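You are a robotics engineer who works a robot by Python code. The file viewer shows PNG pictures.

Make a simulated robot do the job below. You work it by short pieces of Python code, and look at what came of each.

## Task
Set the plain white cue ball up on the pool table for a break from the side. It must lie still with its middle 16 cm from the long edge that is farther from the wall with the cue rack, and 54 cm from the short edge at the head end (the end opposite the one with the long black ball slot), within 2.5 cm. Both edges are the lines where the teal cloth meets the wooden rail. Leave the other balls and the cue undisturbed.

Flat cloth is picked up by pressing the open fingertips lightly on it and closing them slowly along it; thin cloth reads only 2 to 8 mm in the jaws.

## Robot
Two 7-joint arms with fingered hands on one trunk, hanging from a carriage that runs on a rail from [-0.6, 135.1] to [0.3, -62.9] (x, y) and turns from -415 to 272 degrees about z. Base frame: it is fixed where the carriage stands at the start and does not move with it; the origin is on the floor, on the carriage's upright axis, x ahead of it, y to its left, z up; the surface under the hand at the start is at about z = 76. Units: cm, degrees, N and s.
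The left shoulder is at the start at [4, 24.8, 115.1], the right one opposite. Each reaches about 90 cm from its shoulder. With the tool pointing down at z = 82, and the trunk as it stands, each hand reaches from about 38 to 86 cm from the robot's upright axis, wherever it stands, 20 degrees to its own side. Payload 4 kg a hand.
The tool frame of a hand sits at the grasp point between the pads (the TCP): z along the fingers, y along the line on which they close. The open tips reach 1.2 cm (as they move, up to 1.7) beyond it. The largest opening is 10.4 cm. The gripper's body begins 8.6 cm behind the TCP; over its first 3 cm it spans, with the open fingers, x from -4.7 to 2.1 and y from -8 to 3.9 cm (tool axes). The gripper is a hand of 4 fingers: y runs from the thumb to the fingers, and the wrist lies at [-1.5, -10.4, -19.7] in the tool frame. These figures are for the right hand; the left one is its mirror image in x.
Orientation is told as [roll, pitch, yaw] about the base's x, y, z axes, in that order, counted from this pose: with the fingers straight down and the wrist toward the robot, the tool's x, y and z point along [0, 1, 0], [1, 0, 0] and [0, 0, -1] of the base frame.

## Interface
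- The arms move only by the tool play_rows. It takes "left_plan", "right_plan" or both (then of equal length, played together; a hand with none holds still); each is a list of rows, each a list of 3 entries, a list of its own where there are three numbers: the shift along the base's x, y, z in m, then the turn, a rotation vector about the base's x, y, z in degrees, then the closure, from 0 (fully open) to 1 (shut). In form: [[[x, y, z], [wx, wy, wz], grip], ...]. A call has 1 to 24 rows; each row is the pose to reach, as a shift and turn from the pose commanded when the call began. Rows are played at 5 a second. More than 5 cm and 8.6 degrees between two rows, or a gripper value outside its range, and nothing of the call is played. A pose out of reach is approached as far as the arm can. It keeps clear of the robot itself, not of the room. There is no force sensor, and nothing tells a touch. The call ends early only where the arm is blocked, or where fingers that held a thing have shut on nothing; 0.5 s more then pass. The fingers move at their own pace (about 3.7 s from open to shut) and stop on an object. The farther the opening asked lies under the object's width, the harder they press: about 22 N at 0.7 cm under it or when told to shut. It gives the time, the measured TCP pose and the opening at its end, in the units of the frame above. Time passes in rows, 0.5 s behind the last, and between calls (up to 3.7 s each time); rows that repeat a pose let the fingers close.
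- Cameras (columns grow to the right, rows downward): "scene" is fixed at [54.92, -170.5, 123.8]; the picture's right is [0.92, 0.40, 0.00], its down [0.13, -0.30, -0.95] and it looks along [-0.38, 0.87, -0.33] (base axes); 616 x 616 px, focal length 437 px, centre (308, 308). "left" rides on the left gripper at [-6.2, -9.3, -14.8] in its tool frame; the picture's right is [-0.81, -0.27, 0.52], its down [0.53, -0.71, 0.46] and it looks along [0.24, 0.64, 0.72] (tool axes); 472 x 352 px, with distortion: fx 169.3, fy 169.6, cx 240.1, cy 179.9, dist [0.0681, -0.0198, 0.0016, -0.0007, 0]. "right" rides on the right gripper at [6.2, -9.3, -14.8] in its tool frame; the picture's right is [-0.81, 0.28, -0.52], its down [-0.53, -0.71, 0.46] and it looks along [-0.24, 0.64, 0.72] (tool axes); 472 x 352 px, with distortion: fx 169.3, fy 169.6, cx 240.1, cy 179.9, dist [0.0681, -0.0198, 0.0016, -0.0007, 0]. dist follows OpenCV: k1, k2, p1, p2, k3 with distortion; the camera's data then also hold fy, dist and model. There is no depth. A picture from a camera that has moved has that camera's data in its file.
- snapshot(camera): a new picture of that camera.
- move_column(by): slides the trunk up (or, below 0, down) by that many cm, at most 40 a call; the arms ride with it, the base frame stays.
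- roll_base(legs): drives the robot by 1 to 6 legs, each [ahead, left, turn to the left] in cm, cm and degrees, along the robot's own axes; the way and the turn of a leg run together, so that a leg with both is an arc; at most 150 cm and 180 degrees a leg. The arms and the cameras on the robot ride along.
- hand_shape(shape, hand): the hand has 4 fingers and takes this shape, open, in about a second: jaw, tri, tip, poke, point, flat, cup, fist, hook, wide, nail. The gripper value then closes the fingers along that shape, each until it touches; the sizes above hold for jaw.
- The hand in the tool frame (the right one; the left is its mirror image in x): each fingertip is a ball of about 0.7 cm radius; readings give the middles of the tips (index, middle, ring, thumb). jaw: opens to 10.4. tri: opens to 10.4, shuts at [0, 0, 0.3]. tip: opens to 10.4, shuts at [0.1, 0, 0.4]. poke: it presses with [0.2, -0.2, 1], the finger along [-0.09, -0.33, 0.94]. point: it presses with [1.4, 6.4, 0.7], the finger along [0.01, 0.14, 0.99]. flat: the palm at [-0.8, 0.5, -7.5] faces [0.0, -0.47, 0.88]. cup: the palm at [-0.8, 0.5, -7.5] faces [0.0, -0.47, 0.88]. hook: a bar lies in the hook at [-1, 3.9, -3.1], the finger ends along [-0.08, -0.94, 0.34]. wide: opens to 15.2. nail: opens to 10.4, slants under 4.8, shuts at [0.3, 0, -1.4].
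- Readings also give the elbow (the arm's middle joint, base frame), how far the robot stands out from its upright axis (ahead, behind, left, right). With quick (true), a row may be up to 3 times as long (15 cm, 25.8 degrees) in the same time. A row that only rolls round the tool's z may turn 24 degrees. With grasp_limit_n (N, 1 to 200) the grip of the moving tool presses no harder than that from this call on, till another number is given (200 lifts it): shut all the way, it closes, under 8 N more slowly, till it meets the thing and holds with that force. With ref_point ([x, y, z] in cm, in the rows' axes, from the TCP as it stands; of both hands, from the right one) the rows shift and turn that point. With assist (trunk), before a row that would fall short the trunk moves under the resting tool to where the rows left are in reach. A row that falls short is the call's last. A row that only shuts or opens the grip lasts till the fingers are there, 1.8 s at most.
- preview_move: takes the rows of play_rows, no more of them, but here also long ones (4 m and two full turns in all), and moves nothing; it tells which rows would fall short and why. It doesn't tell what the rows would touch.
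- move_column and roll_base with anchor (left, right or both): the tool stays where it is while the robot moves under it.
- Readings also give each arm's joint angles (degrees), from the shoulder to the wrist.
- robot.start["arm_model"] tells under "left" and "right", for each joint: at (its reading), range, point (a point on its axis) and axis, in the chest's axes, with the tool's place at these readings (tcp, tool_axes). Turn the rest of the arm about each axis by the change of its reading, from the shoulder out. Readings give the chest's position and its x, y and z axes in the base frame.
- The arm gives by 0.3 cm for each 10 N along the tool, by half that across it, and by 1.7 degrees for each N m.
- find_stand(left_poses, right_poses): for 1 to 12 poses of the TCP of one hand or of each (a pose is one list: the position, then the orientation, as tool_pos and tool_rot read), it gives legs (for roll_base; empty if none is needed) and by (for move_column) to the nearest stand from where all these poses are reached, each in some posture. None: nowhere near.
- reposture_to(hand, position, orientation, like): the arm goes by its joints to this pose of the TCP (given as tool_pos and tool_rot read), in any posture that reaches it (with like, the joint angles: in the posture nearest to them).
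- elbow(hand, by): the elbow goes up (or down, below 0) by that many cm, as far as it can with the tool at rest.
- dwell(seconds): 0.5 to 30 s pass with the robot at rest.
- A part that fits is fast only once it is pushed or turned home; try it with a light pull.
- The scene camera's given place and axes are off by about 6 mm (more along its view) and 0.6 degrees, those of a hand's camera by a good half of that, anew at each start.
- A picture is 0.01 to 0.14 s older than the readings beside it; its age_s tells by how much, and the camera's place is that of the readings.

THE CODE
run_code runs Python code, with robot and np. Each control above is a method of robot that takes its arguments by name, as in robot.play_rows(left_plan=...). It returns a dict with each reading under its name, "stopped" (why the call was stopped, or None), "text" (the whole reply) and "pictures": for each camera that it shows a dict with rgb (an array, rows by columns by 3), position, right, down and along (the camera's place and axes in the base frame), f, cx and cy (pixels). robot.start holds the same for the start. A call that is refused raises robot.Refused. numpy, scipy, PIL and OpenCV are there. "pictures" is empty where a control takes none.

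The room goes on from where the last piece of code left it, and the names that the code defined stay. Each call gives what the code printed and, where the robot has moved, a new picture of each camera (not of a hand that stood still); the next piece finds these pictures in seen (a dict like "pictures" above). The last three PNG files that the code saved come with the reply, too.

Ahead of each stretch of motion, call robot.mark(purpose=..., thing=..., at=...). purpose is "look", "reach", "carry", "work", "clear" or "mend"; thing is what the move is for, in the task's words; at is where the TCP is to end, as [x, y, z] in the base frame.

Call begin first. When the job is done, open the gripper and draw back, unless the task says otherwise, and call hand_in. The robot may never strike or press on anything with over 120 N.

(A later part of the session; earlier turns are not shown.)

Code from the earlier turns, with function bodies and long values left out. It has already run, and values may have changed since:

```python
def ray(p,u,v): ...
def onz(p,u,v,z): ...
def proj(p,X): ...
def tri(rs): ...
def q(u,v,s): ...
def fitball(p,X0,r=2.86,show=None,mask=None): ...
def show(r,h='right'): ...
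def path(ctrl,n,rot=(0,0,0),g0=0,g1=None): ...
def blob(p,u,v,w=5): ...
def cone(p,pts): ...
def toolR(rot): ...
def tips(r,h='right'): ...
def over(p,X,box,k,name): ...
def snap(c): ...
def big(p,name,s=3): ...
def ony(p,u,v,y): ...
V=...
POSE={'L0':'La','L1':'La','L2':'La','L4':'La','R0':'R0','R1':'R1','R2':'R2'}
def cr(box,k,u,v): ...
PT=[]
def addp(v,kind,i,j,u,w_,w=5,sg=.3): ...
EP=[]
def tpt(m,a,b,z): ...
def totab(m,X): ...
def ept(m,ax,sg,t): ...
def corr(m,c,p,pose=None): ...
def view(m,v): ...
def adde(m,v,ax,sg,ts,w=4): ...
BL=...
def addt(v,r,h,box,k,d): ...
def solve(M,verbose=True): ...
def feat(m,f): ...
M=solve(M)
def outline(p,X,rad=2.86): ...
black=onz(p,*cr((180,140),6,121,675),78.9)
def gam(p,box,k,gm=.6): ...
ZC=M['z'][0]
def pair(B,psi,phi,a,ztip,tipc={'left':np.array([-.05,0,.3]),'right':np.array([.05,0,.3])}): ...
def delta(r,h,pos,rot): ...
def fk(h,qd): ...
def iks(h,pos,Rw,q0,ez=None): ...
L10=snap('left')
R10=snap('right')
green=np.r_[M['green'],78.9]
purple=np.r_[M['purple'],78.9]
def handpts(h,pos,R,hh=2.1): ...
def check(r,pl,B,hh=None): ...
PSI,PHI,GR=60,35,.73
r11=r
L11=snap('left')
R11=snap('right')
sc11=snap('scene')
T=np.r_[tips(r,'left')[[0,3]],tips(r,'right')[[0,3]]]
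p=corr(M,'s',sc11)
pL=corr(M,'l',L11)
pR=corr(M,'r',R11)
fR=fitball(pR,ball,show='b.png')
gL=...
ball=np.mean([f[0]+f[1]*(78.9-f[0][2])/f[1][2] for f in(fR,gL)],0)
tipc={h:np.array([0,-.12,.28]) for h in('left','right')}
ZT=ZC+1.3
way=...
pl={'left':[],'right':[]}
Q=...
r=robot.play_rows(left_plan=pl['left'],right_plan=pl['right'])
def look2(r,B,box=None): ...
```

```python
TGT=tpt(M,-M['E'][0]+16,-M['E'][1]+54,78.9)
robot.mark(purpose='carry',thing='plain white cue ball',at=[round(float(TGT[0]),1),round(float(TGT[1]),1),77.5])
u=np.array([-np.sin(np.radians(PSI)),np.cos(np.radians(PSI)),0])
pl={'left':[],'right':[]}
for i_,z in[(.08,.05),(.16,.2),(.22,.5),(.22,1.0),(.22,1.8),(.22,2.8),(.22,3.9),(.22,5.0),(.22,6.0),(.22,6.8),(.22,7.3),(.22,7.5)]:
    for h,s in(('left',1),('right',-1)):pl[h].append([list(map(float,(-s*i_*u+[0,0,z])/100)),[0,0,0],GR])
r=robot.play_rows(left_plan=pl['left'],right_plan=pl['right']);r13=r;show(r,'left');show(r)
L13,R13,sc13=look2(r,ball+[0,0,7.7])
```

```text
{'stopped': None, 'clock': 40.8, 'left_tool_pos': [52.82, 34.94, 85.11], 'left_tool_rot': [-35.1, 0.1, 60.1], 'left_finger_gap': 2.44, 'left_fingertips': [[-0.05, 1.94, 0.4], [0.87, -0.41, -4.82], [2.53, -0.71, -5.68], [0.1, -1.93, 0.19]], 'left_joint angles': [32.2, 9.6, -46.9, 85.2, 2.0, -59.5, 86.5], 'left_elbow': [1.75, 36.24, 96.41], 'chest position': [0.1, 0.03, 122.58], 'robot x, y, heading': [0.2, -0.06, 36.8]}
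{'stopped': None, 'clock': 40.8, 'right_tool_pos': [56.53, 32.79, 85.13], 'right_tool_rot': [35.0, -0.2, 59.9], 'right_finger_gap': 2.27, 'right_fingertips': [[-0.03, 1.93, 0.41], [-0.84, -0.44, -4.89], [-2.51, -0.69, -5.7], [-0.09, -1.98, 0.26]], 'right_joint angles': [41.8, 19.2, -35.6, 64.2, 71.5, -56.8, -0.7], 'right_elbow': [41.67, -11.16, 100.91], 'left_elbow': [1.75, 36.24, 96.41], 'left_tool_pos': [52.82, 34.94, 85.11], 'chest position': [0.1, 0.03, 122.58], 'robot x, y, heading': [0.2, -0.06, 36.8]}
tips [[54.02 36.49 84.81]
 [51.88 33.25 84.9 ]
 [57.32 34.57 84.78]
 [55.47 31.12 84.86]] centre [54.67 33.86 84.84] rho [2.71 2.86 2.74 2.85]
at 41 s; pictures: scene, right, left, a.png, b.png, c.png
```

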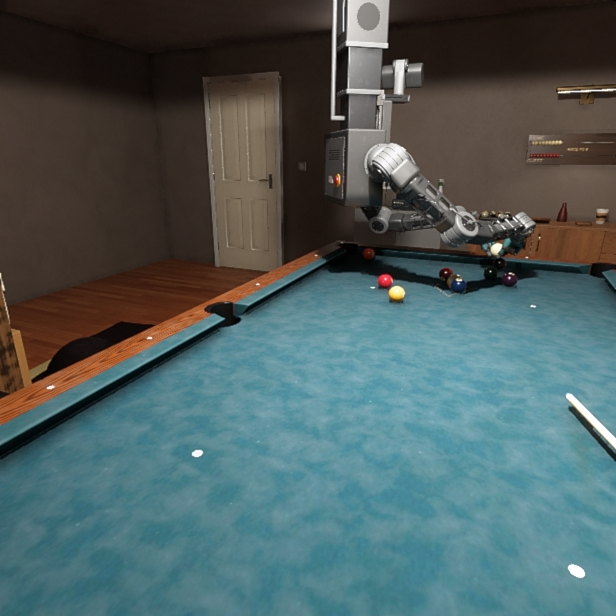

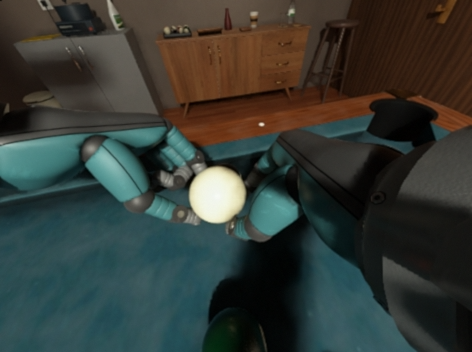

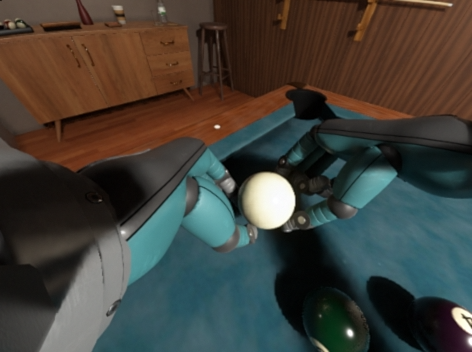

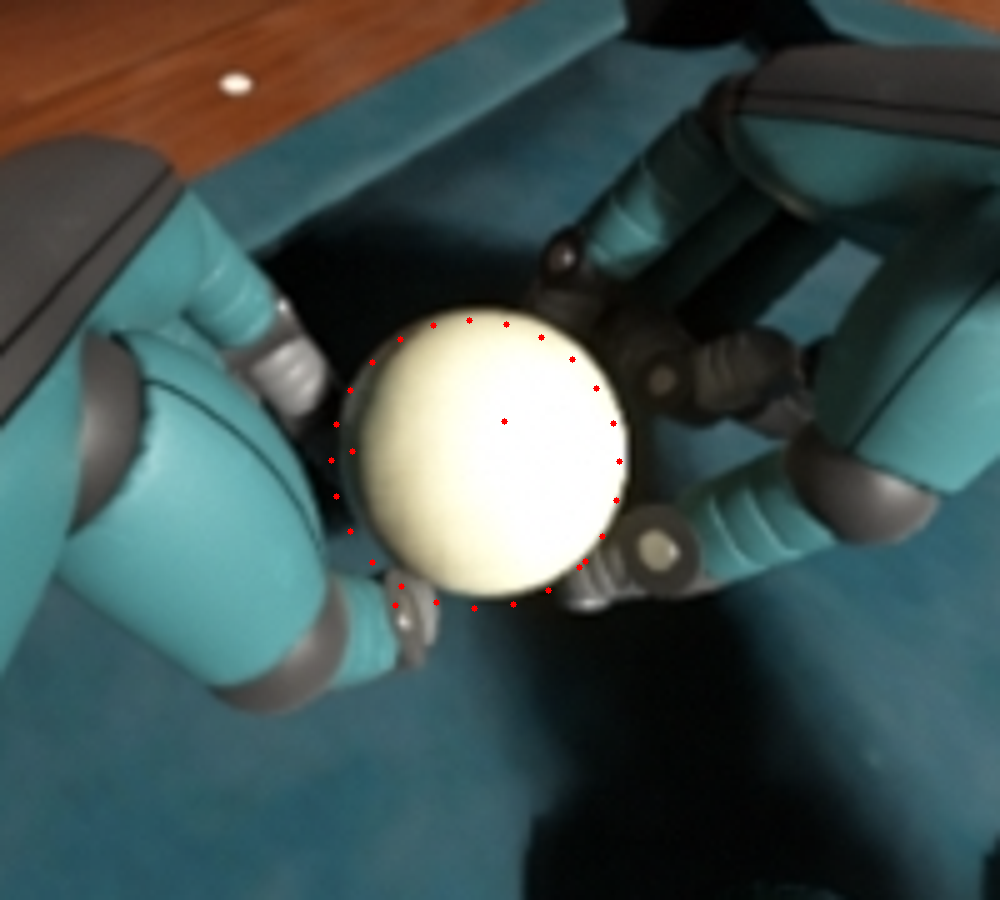

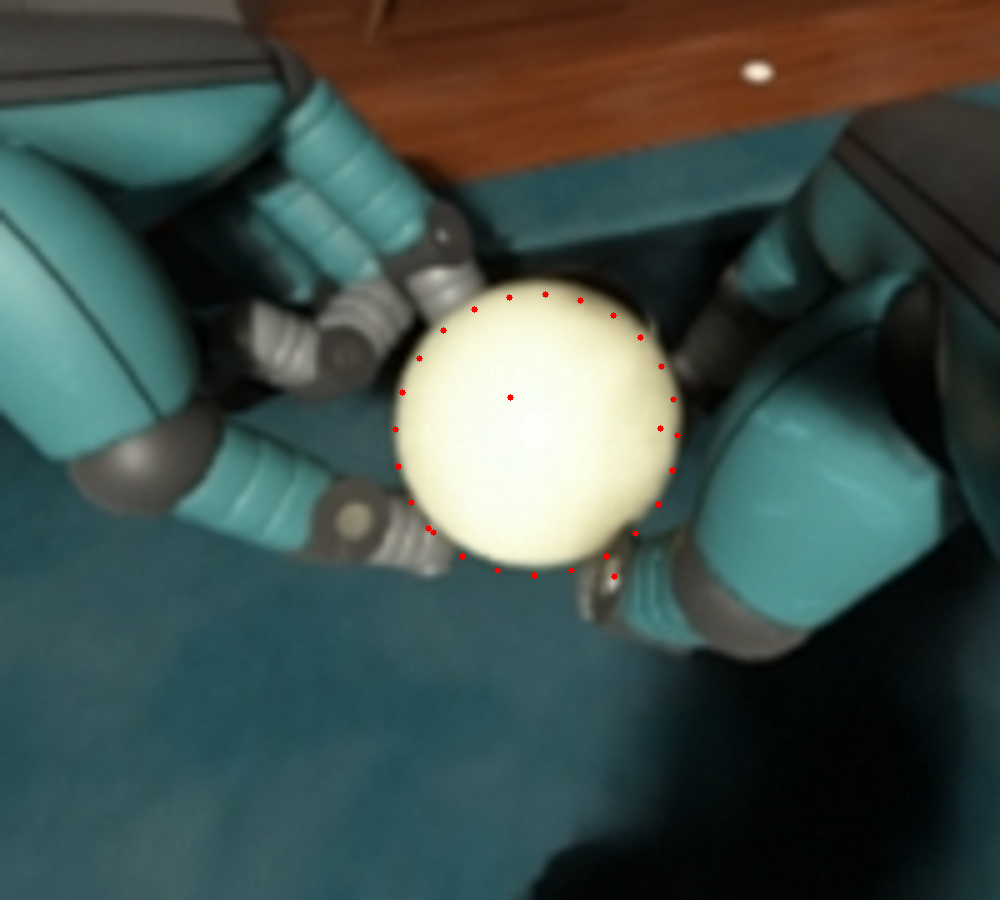

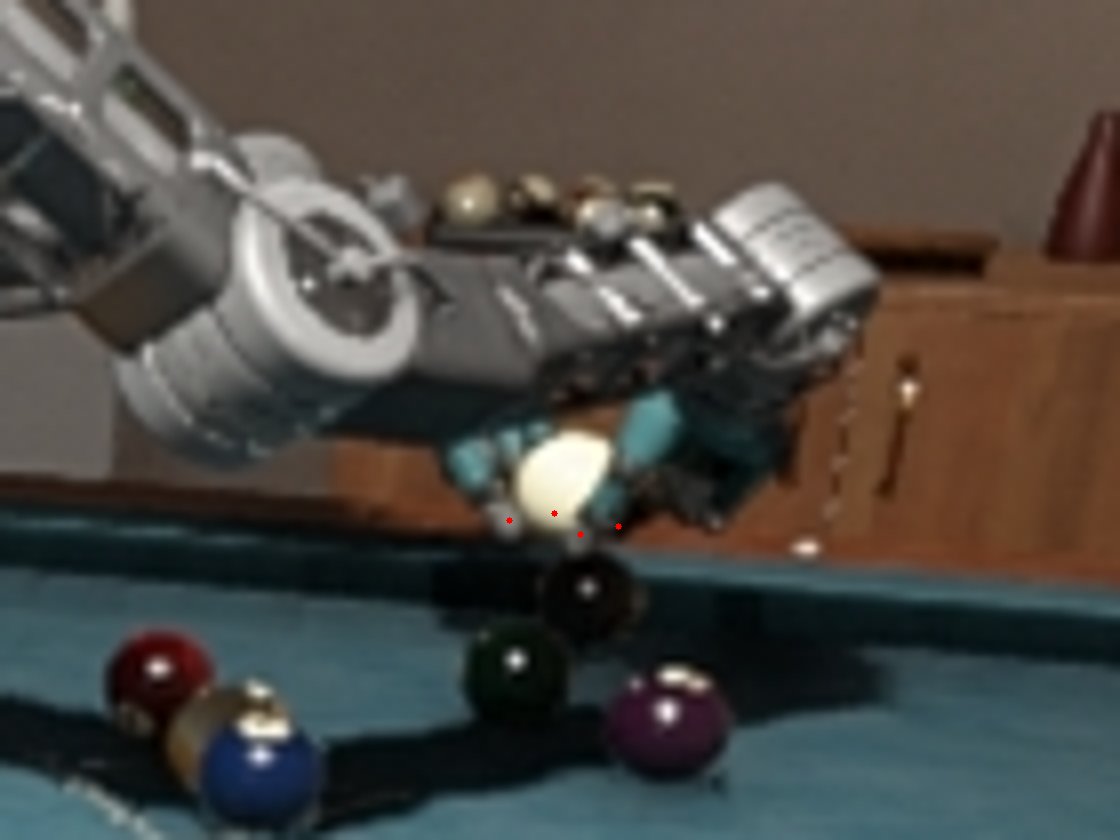

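```python
R14=snap('right')
def ballR(p,X):
    p=corr(M,'r',p);f=fitball(p,X);return f[0]+f[1]*2.8575/np.sin(f[2])
b13=ballR(R13,ball+[0,0,8.1]);b14=ballR(R14,ball+[0,0,8.1]);print(b13,b14)
assert np.linalg.norm(b13-b14)<.4
r=robot.roll_base(legs=[[-36.3,-49.2,0],[0,0,-125.3]]);r15=r;print(r['text'])
T=np.r_[tips(r,'left')[[0,3]],tips(r,'right')[[0,3]]]
L15,R15,sc15=look2(r,T.mean(0)+[0,0,2.25]);big(L15,'a.png');big(R15,'b.png')
```

```text
[54.67 33.85 86.86] [54.67 33.84 86.86]
clock: 49.5
left_tool_pos: [-0.28, -124.46, 85.03]
left_tool_rot: [-35.1, 0.2, -64.2]
left_finger_gap: 2.44
left_shape: tip
left_fingertips: [[-0.05, 1.94, 0.4], [0.87, -0.41, -4.82], [2.53, -0.71, -5.68], [0.1, -1.93, 0.19]]
left_joint angles: [32.2, 9.6, -46.9, 85.1, 2.0, -59.4, 86.5]
left_elbow: [29.38, -83.19, 96.33]
right_tool_pos: [-4.3, -126.56, 85.05]
right_tool_rot: [35.0, -0.2, -64.3]
right_finger_gap: 2.2
right_shape: tip
right_fingertips: [[-0.03, 1.93, 0.41], [-0.84, -0.44, -4.89], [-2.5, -0.67, -5.57], [-0.09, -1.98, 0.26]]
right_joint angles: [41.7, 19.2, -35.6, 64.1, 71.5, -56.8, -0.8]
right_elbow: [-32.35, -89.66, 101.0]
trunk travel left (down, up): [-50.8, 25.5]
robot x, y, heading: [0.44, -61.3, -87.6]
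stands out: [71.5, 9.4, 35.7, 41.7]
chest position: [0.43, -61.21, 122.57]
chest axes: [[0.0422, -0.9991, -0.0001], [0.9991, 0.0422, 0.0001], [-0.0001, -0.0001, 1.0]]
tips [[   0.32 -126.32   84.72]
 [  -1.15 -122.73   84.82]
 [  -3.27 -128.21   84.7 ]
 [  -5.09 -124.74   84.78]] centre [  -2.3  -125.5    84.76] rho [2.74 3.   2.88 2.89]
at 49 s; pictures: scene, right, left, c.png, a.png, b.png
```

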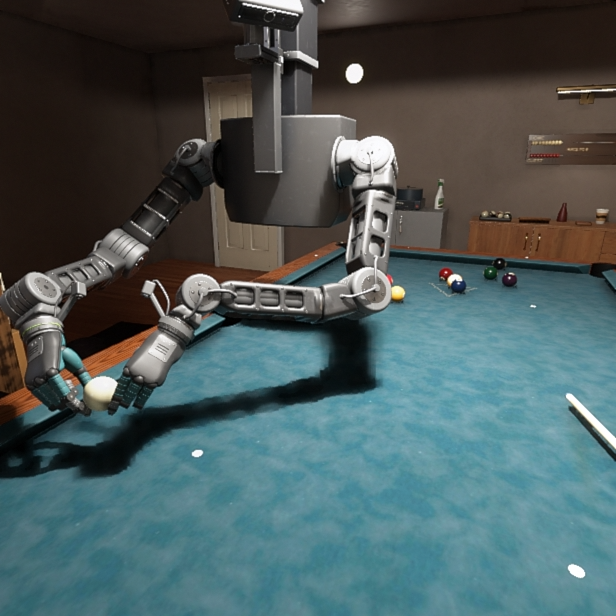

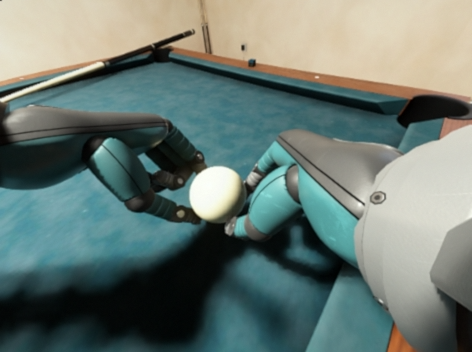

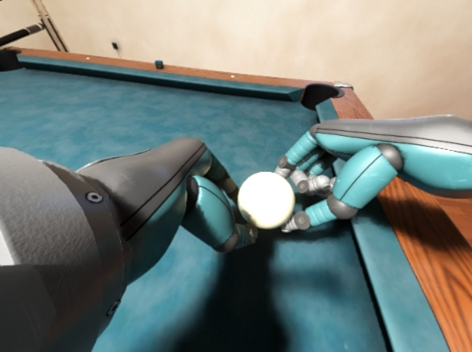

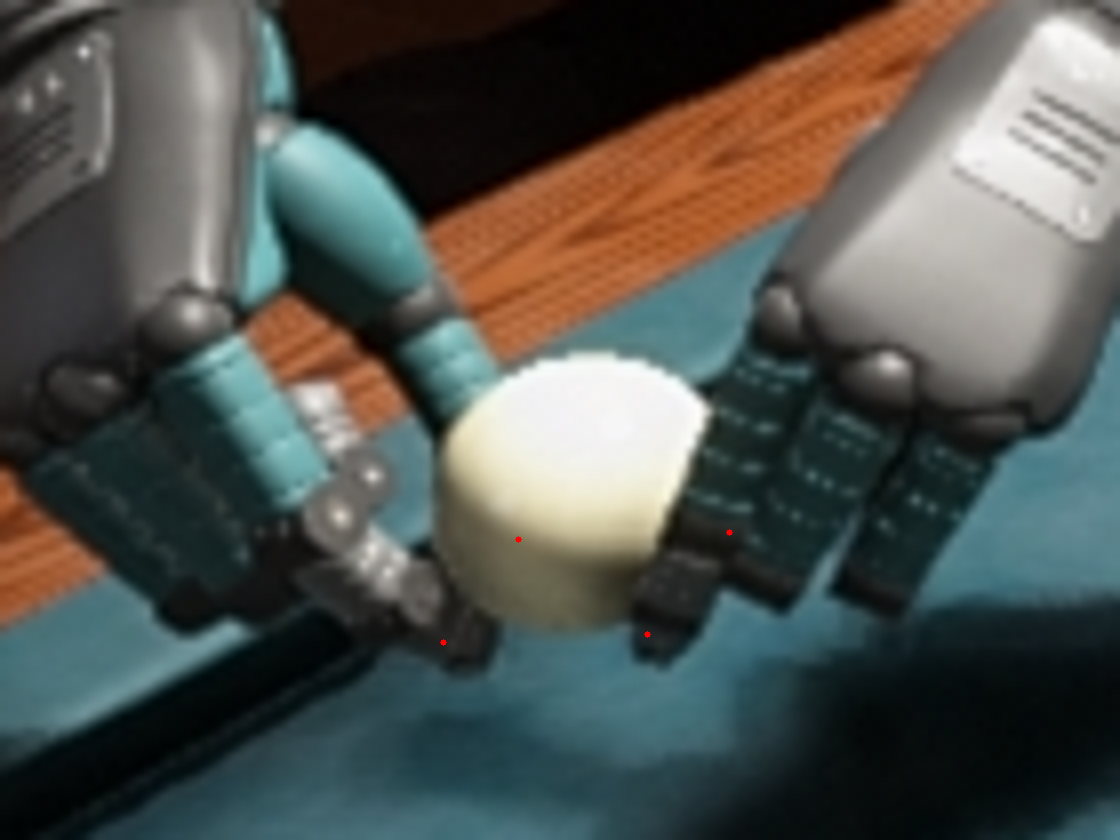

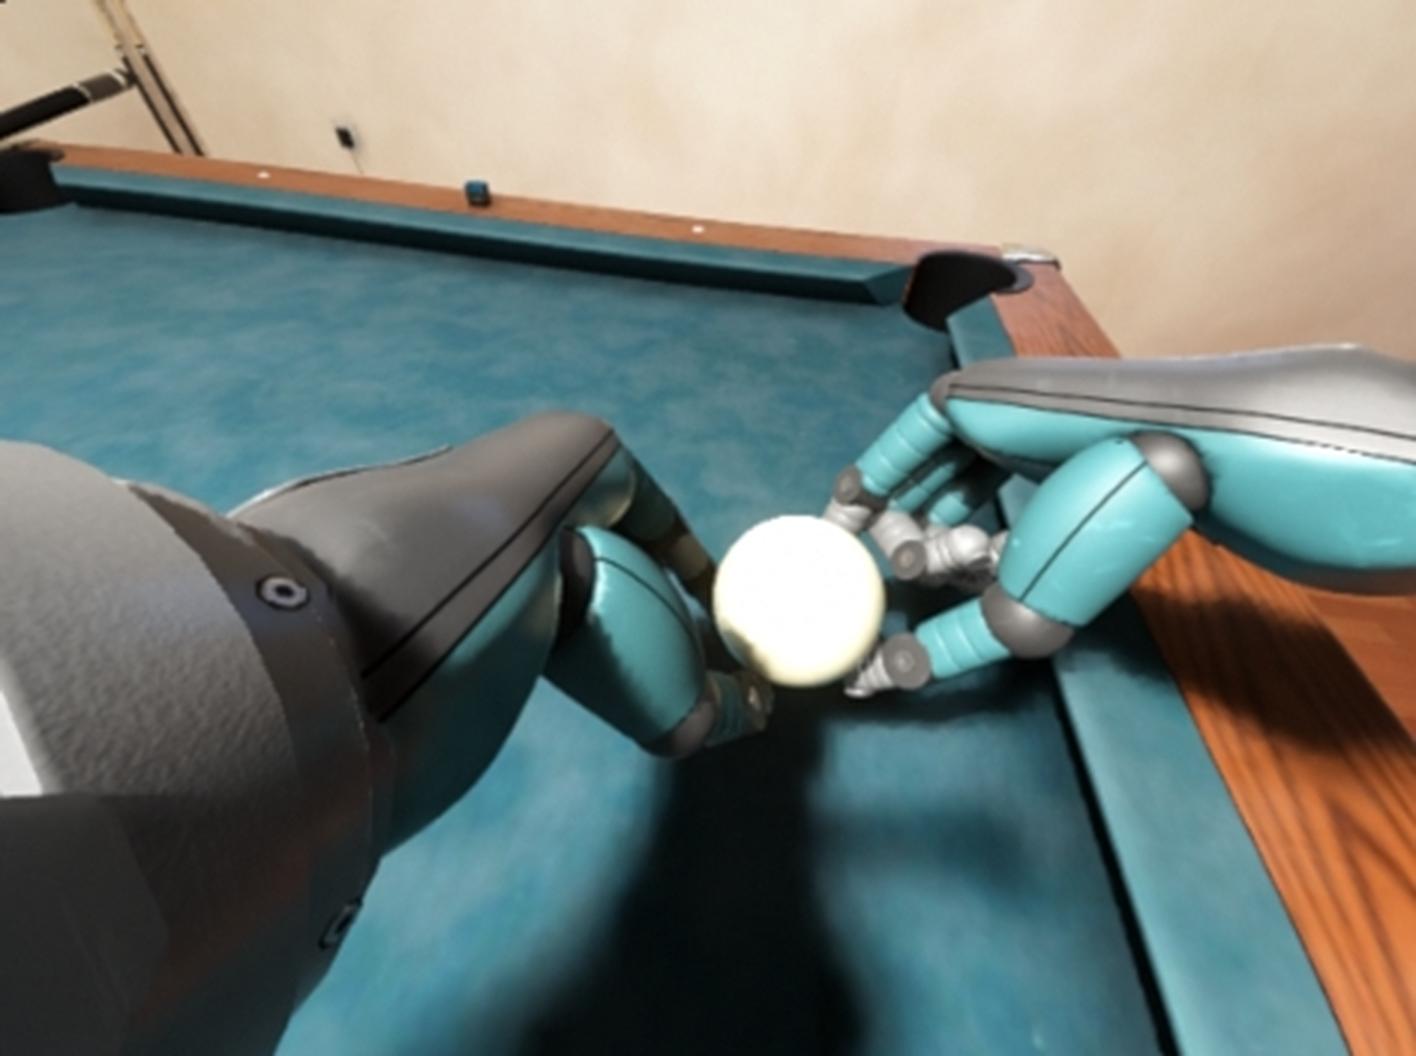

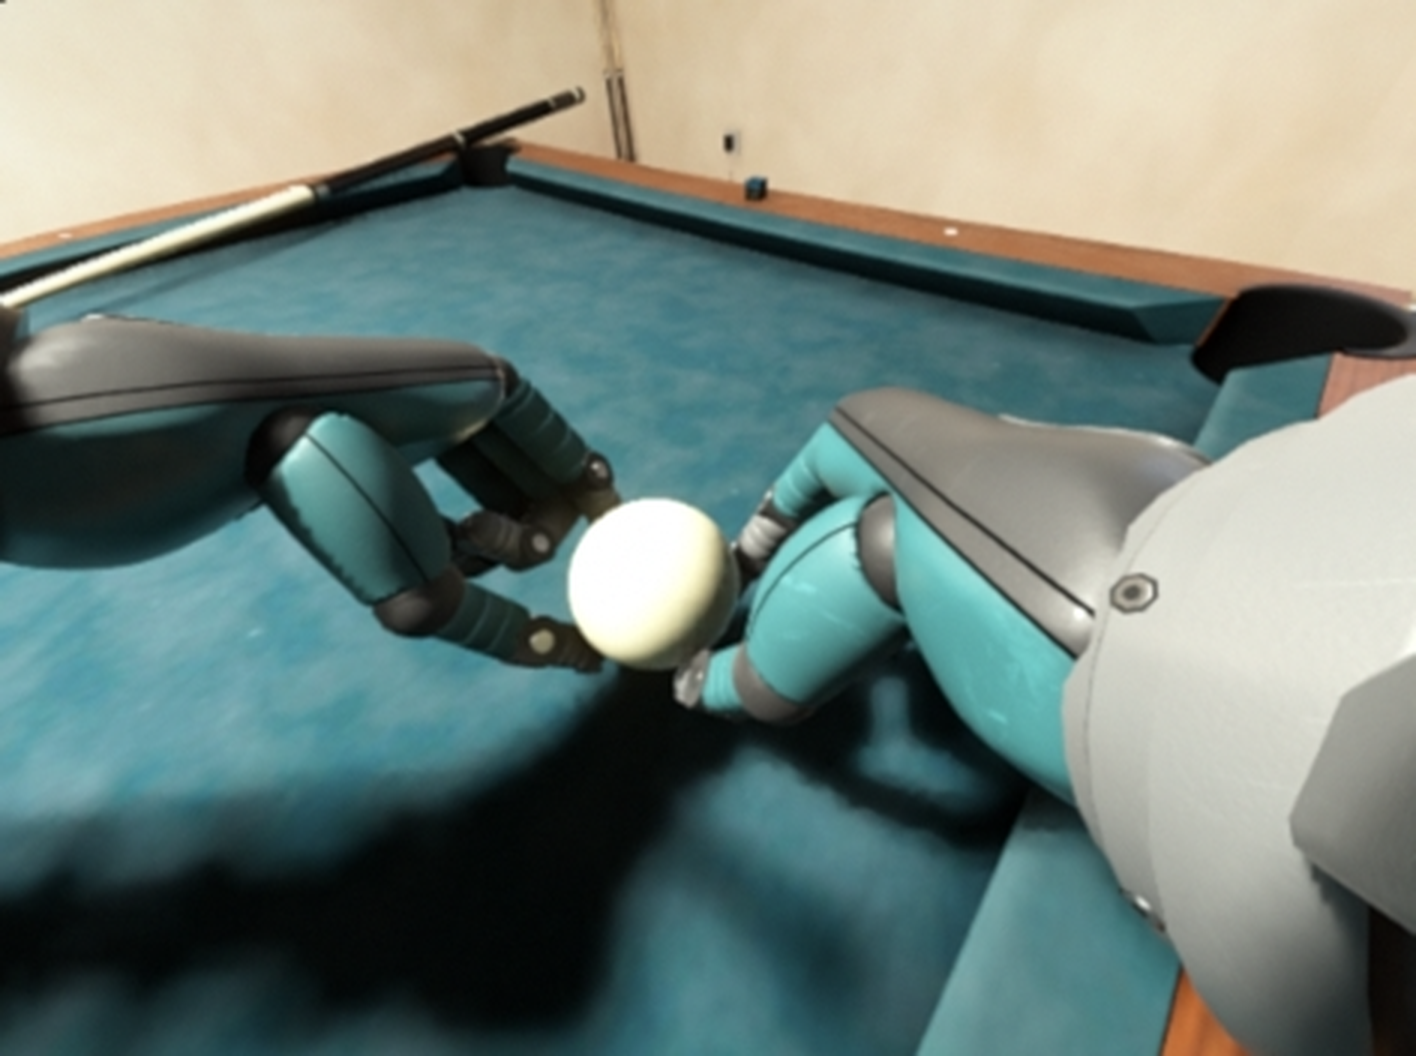

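```python
for k,c,p in[('L10','l',L10),('R10','r',R10),('L11','l',L11),('R11','r',R11),('L15','l',L15),('R15','r',R15)]:
    V[k]=(c,p);POSE[k]=k;M['pose'+k]=np.zeros(6)
V['sc15']=('s',sc15)
addp('R10','spot',1,1,269,341,8);addp('R10','ds',1,1,164,123,5);addp('R10','dl',1,3,333,255,3);addp('R10','dl',1,2,385,337,3)
addp('L11','ds',1,1,228,121,6);addp('R11','ds',1,1,248,117,5)
for v,i,uv in[('L15',-1,(698,229)),('L15',1,(263,175)),('R15',-1,(951,231))]:PT.append((v,('ds',i,-1),q(*uv,3),.4))
print(adde(M,'L15','long',-1,np.r_[np.arange(-62,-46,2),[-106,-102,-98]],6),adde(M,'L15','short',-1,np.arange(-50,30,8),2.5),adde(M,'R15','short',-1,np.arange(-50,20,8),2.5),adde(M,'R15','long',-1,[-107,-104,-101,-56,-54,-52,-50],6),adde(M,'L10','short',1,np.arange(-4,14,3),6),adde(M,'R10','short',1,[-8,-4,0,4,25,32,39,46]),adde(M,'R10','long',1,np.arange(55,95,8),3))
M['held']=T.mean(0)+[0,0,2.1]
fr=fitball(R15,M['held'],show='b.png')
BL+=[('R15','held',proj(R15,fr[0]+20*fr[1])[0],.6),('L15','held',q(799,600,3),.7),('sc15','held',cr((proj(view(M,'sc15'),T.mean(0)+[0,0,2.25])[0].astype(int)-[70,60]),8,585,490),.7)]
M=solve(M)
for v,f,uv,sg in PT[-9:]: print(v,f,proj(view(M,v),feat(M,f))[0]-uv)
ZC=M['z'][0];TGT=tpt(M,-M['E'][0]+16,-M['E'][1]+54,ZC+2.86);print('target',TGT,'held',M['held'],'held to edges',totab(M,M['held'])+M['E'])
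ed=np.array([ept(M,'long',-1,t) for t in np.arange(-116,-40,2)]+[ept(M,'short',-1,t) for t in np.arange(-60,60,4)])
over(view(M,'L15'),ed,(0,0,472,352),3,'a.png')
for v in('L15','R15'):
    print(v,'head edge y',np.array([onz(view(M,v),*e[3],M['z'][1])[:2] for e in EP if e[0]==v and e[1]=='short']).T)
```

```text
7 10 9 3 0 6 3
cams [ 0.37 -0.14 -0.49  0.12 -0.21 -0.23] [0.29 0.19 0.26 0.09 0.11 0.07]
caml [-0.37 -0.22  0.12  0.23  0.25  0.13] [0.11 0.1  0.12 0.12 0.13 0.11]
camr [ 0.11  0.38  0.06  0.05 -0.25  0.2 ] [0.08 0.09 0.11 0.13 0.11 0.1 ]
c [ 40.37 -63.78] [0.09 0.1 ]
yaw [0.37] [0.07]
z [75.99 80.27] [0.08 0.11]
s [27.89 55.91 83.61] [0.1  0.09 0.12]
D [ 64.46 120.5 ] [0.12 0.17]
E [ 60.35 116.1 ] [0.12 0.17]
old [70.69 -1.26] [0.09 0.08]
new [66.18 28.21] [0.18 0.17]
purple [60.67 14.31] [0.11 0.1 ]
green [53.37 22.7 ] [0.1  0.11]
ds [27.92] [0.11]
sp-1-1 [-28.22 -56.71] [0.17 0.14]
sp-11 [-28.29  55.22] [0.18 0.51]
sp1-1 [ 28.7  -56.63] [0.27 0.21]
sp11 [28.77 55.51] [0.1  0.09]
held [  -2.25 -125.61   86.85] [0.11 0.12 0.13]
rms 53.0683333773387 264.80016030732793
rms 0.5547770088752239 1.3499845969441064
rms 0.8058023033335397 2.5430483209863435
rms 0.2375485670097503 0.7703743654601183
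rms 0.7407798032665875 4.3568349340383845
R10 ('spot', 1, 1) [0.35 1.2 ]
R10 ('ds', 1, 1) [ 0.77 -0.12]
R10 ('dl', 1, 3) [-41.  -63.9]
R10 ('dl', 1, 2) [-51.21 -79.44]
L11 ('ds', 1, 1) [-0.06  0.06]
R11 ('ds', 1, 1) [-0.1   0.02]
L15 ('ds', -1, -1) [-0.32  0.03]
L15 ('ds', 1, -1) [0.   0.08]
R15 ('ds', -1, -1) [0.31 0.13]
target [  -3.58 -126.17   78.85] held [  -2.25 -125.61   86.85] held to edges [17.33 54.54]
L15 head edge y [[  -8.87   -0.82    7.25   15.31   23.38   31.49   39.5    47.63   55.78
    63.9 ]
 [-179.97 -179.89 -180.06 -179.93 -179.92 -179.97 -179.76 -179.81 -179.86
  -179.85]]
R15 head edge y [[  -9.2    -1.16    6.89   14.92   22.97   30.97   38.86   47.08   55.04]
 [-179.88 -179.89 -179.9  -179.84 -179.83 -179.74 -179.52 -179.74 -179.62]]
at 49 s; pictures: b.png, a.png
```

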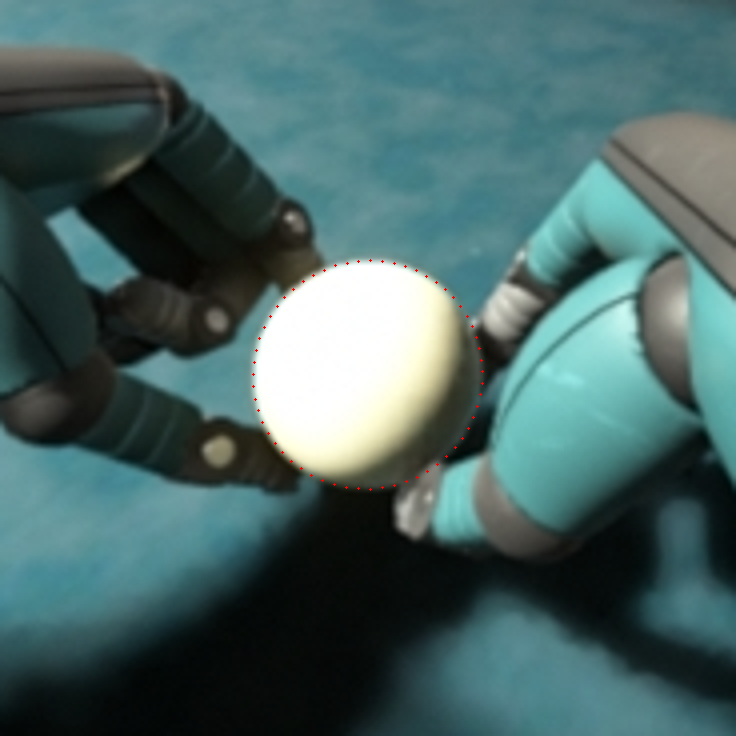

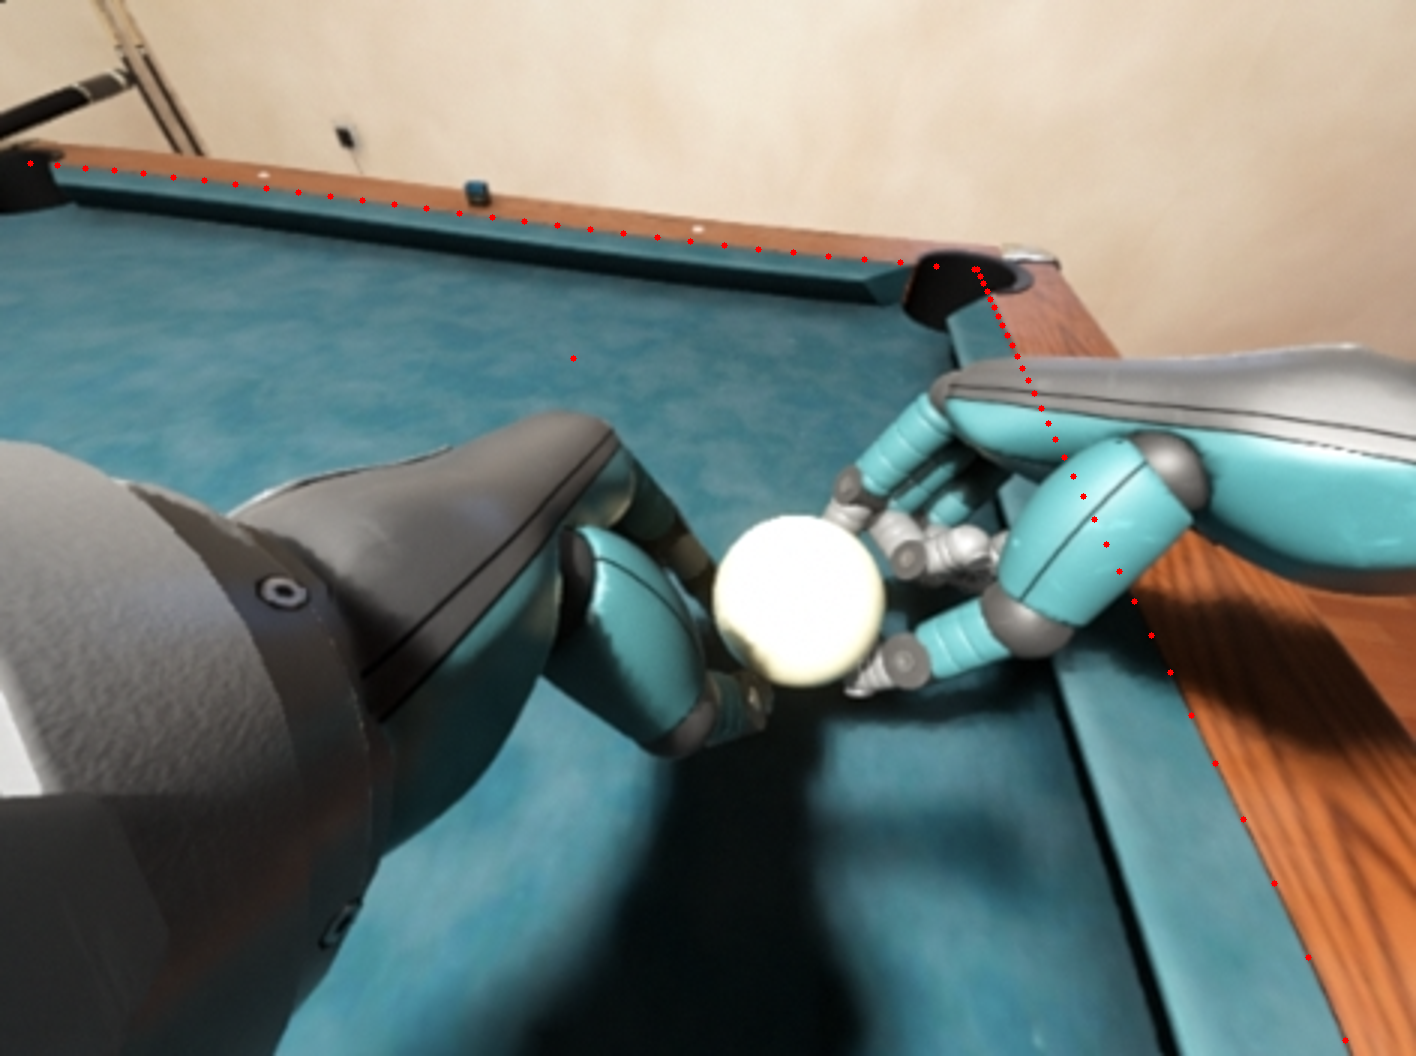

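```python
PT=[(v,(f[0],f[1],f[2]-1) if v=='R10' and f[0]=='dl' else f,uv,sg) for v,f,uv,sg in PT]
M=solve(M)
ZC=M['z'][0];TGT=tpt(M,-M['E'][0]+16,-M['E'][1]+54,ZC+2.86);print('target',TGT,'held',M['held'],'held to edges',totab(M,M['held'])+M['E'])
psi=np.mean([r15['left_tool_rot'][2],r15['right_tool_rot'][2]]);u=np.array([-np.sin(np.radians(psi)),np.cos(np.radians(psi)),0])
D=np.r_[(TGT-M['held'])[:2],ZC+1.2-T[:,2].mean()];print(D)
base=path([[D[0],D[1],-2],D],10,g0=GR)
pl={h:[list(x) for x in base]+[[list(map(float,(D+s*o*u)/100)),[0,0,0],GR] for o in(.1,.2,.3,.4,.5,.6,.7,.85,1.0)] for h,s in(('left',1),('right',-1))}
check(r15,pl,{'cue':TGT},hh=2.0)
print(robot.preview_move(left_plan=pl['left'],right_plan=pl['right'])['text'])
```

```text
cams [ 0.22 -0.14 -0.46  0.12 -0.17 -0.23] [0.26 0.18 0.24 0.08 0.1  0.06]
caml [-0.31 -0.21  0.02  0.18  0.23  0.09] [0.11 0.1  0.12 0.12 0.12 0.11]
camr [ 0.12  0.41 -0.1   0.07 -0.19  0.18] [0.08 0.08 0.09 0.11 0.1  0.08]
c [ 40.42 -63.72] [0.08 0.1 ]
yaw [0.34] [0.06]
z [76.04 80.22] [0.08 0.1 ]
s [27.94 55.95 83.85] [0.09 0.08 0.11]
D [ 64.62 120.5 ] [0.11 0.16]
E [ 60.5  116.12] [0.11 0.16]
old [70.65 -1.24] [0.09 0.08]
new [66.12 28.23] [0.17 0.17]
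purple [60.63 14.3 ] [0.11 0.1 ]
green [53.3  22.67] [0.1  0.11]
ds [27.99] [0.1]
sp-1-1 [-28.28 -56.84] [0.16 0.14]
sp-11 [-28.36  55.  ] [0.18 0.5 ]
sp1-1 [ 28.57 -56.75] [0.24 0.2 ]
sp11 [28.62 55.43] [0.09 0.09]
held [  -2.32 -125.57   86.83] [0.1  0.11 0.12]
rms 0.3120935721569133 0.7116578804453866
rms 0.4592026930585657 1.190420009921051
rms 0.8422252814317734 2.446040520258204
rms 0.15419648335541214 0.4497724818328495
rms 0.42023037410517144 1.3832364690053367
target [  -3.71 -126.1    78.9 ] held [  -2.32 -125.57   86.83] held to edges [17.39 54.53]
[-1.39 -0.53 -7.52]
0 {'cue': 2.4, 'rail': 8.4, 'cloth': 7.8, 'hands': 2.5}
1 {'cue': 2.0, 'rail': 7.9, 'cloth': 7.3, 'hands': 2.5}
2 {'cue': 1.4, 'rail': 7.1, 'cloth': 6.5, 'hands': 2.5}
3 {'cue': 0.6, 'rail': 6.3, 'cloth': 5.5, 'hands': 2.5}
4 {'cue': -0.2, 'rail': 5.4, 'cloth': 4.3, 'hands': 2.5}
5 {'cue': -0.7, 'rail': 4.6, 'cloth': 3.1, 'hands': 2.5}
6 {'cue': -0.9, 'rail': 3.7, 'cloth': 2.0, 'hands': 2.5}
7 {'cue': -0.7, 'rail': 3.0, 'cloth': 1.2, 'hands': 2.5}
8 {'cue': -0.5, 'rail': 2.5, 'cloth': 0.6, 'hands': 2.5}
9 {'cue': -0.4, 'rail': 2.3, 'cloth': 0.4, 'hands': 2.5}
10 {'cue': -0.4, 'rail': 2.3, 'cloth': 0.4, 'hands': 2.7}
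11 {'cue': -0.3, 'rail': 2.2, 'cloth': 0.4, 'hands': 2.9}
12 {'cue': -0.3, 'rail': 2.2, 'cloth': 0.4, 'hands': 3.1}
13 {'cue': -0.2, 'rail': 2.2, 'cloth': 0.4, 'hands': 3.3}
14 {'cue': -0.1, 'rail': 2.1, 'cloth': 0.4, 'hands': 3.5}
15 {'cue': -0.0, 'rail': 2.0, 'cloth': 0.4, 'hands': 3.7}
16 {'cue': 0.0, 'rail': 2.0, 'cloth': 0.4, 'hands': 3.9}
17 {'cue': 0.1, 'rail': 1.9, 'cloth': 0.4, 'hands': 4.2}
18 {'cue': 0.3, 'rail': 1.8, 'cloth': 0.4, 'hands': 4.5}
every row is in reach
left fingertips at the last pose, as now bent (base frame): [[-0.2, -126.4, 77.2], [2.1, -122.7, 80.9], [3.6, -121.7, 80.7], [-1.7, -122.9, 77.3]]
right fingertips at the last pose, as now bent (base frame): [[-5.6, -129.1, 77.2], [-10.0, -128.6, 81.0], [-11.7, -129.1, 80.6], [-7.4, -125.6, 77.2]]
at 49 s; pictures: scene
```

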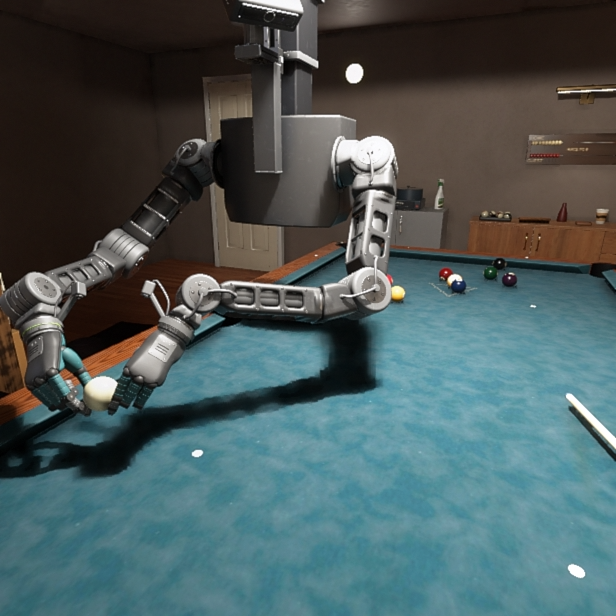

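```python
robot.mark(purpose='carry',thing='plain white cue ball',at=[-3.7,-126.1,77.5])
rel=[(.08,.73),(.16,.73),(.24,.73),(.3,.70),(.37,.70),(.45,.70),(.54,.70),(.64,.67),(.76,.67),(.9,.67)]
pl={h:[list(x) for x in base]+[[list(map(float,(D+s*o*u)/100)),[0,0,0],g_] for o,g_ in rel] for h,s in(('left',1),('right',-1))}
r=robot.play_rows(left_plan=pl['left'],right_plan=pl['right']);r16=r;show(r,'left');show(r)
L16,R16,sc16=look2(r,TGT)
def ballxy(c,p,X):
    p=corr(M,c,p);f=fitball(p,X);X=f[0]+f[1]*(ZC+2.86-f[0][2])/f[1][2];return X,totab(M,X)+M['E']
print(ballxy('r',R16,TGT),ballxy('l',L16,TGT))
```

```text
{'stopped': None, 'clock': 54.5, 'left_tool_pos': [-0.92, -124.64, 77.41], 'left_tool_rot': [-35.1, 0.2, -64.2], 'left_finger_gap': 3.27, 'left_fingertips': [[0.0, 2.38, 0.39], [0.93, -0.39, -4.7], [2.55, -0.76, -5.61], [0.04, -2.55, 0.27]], 'left_joint angles': [30.0, 6.9, -48.7, 73.6, -3.0, -48.5, 90.0], 'left_elbow': [27.65, -82.27, 95.72], 'chest position': [0.42, -61.22, 122.61], 'robot x, y, heading': [0.44, -61.3, -87.6]}
{'stopped': None, 'clock': 54.5, 'right_tool_pos': [-6.44, -127.37, 77.62], 'right_tool_rot': [35.0, -0.2, -64.3], 'right_finger_gap': 3.13, 'right_fingertips': [[-0.01, 2.35, 0.41], [-0.86, -0.37, -4.66], [-2.51, -0.72, -5.49], [-0.01, -2.48, 0.35]], 'right_joint angles': [42.0, 14.4, -33.0, 47.1, 76.5, -52.9, -17.4], 'right_elbow': [-29.83, -89.67, 100.87], 'left_elbow': [27.65, -82.27, 95.72], 'left_tool_pos': [-0.92, -124.64, 77.41], 'chest position': [0.42, -61.22, 122.61], 'robot x, y, heading': [0.44, -61.3, -87.6]}
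tips [[  -0.09 -126.88   77.08]
 [  -2.14 -122.4    77.18]
 [  -5.22 -129.39   77.29]
 [  -7.34 -125.05   77.32]] centre [  -3.7  -125.93   77.22] rho [3.73 3.86 3.78 3.75]
(array([  -3.72, -126.07,   78.9 ]), array([16.  , 54.03])) (array([  -3.96, -126.06,   78.9 ]), array([15.75, 54.05]))
at 55 s; pictures: scene, right, left, a.png, b.png, c.png
```

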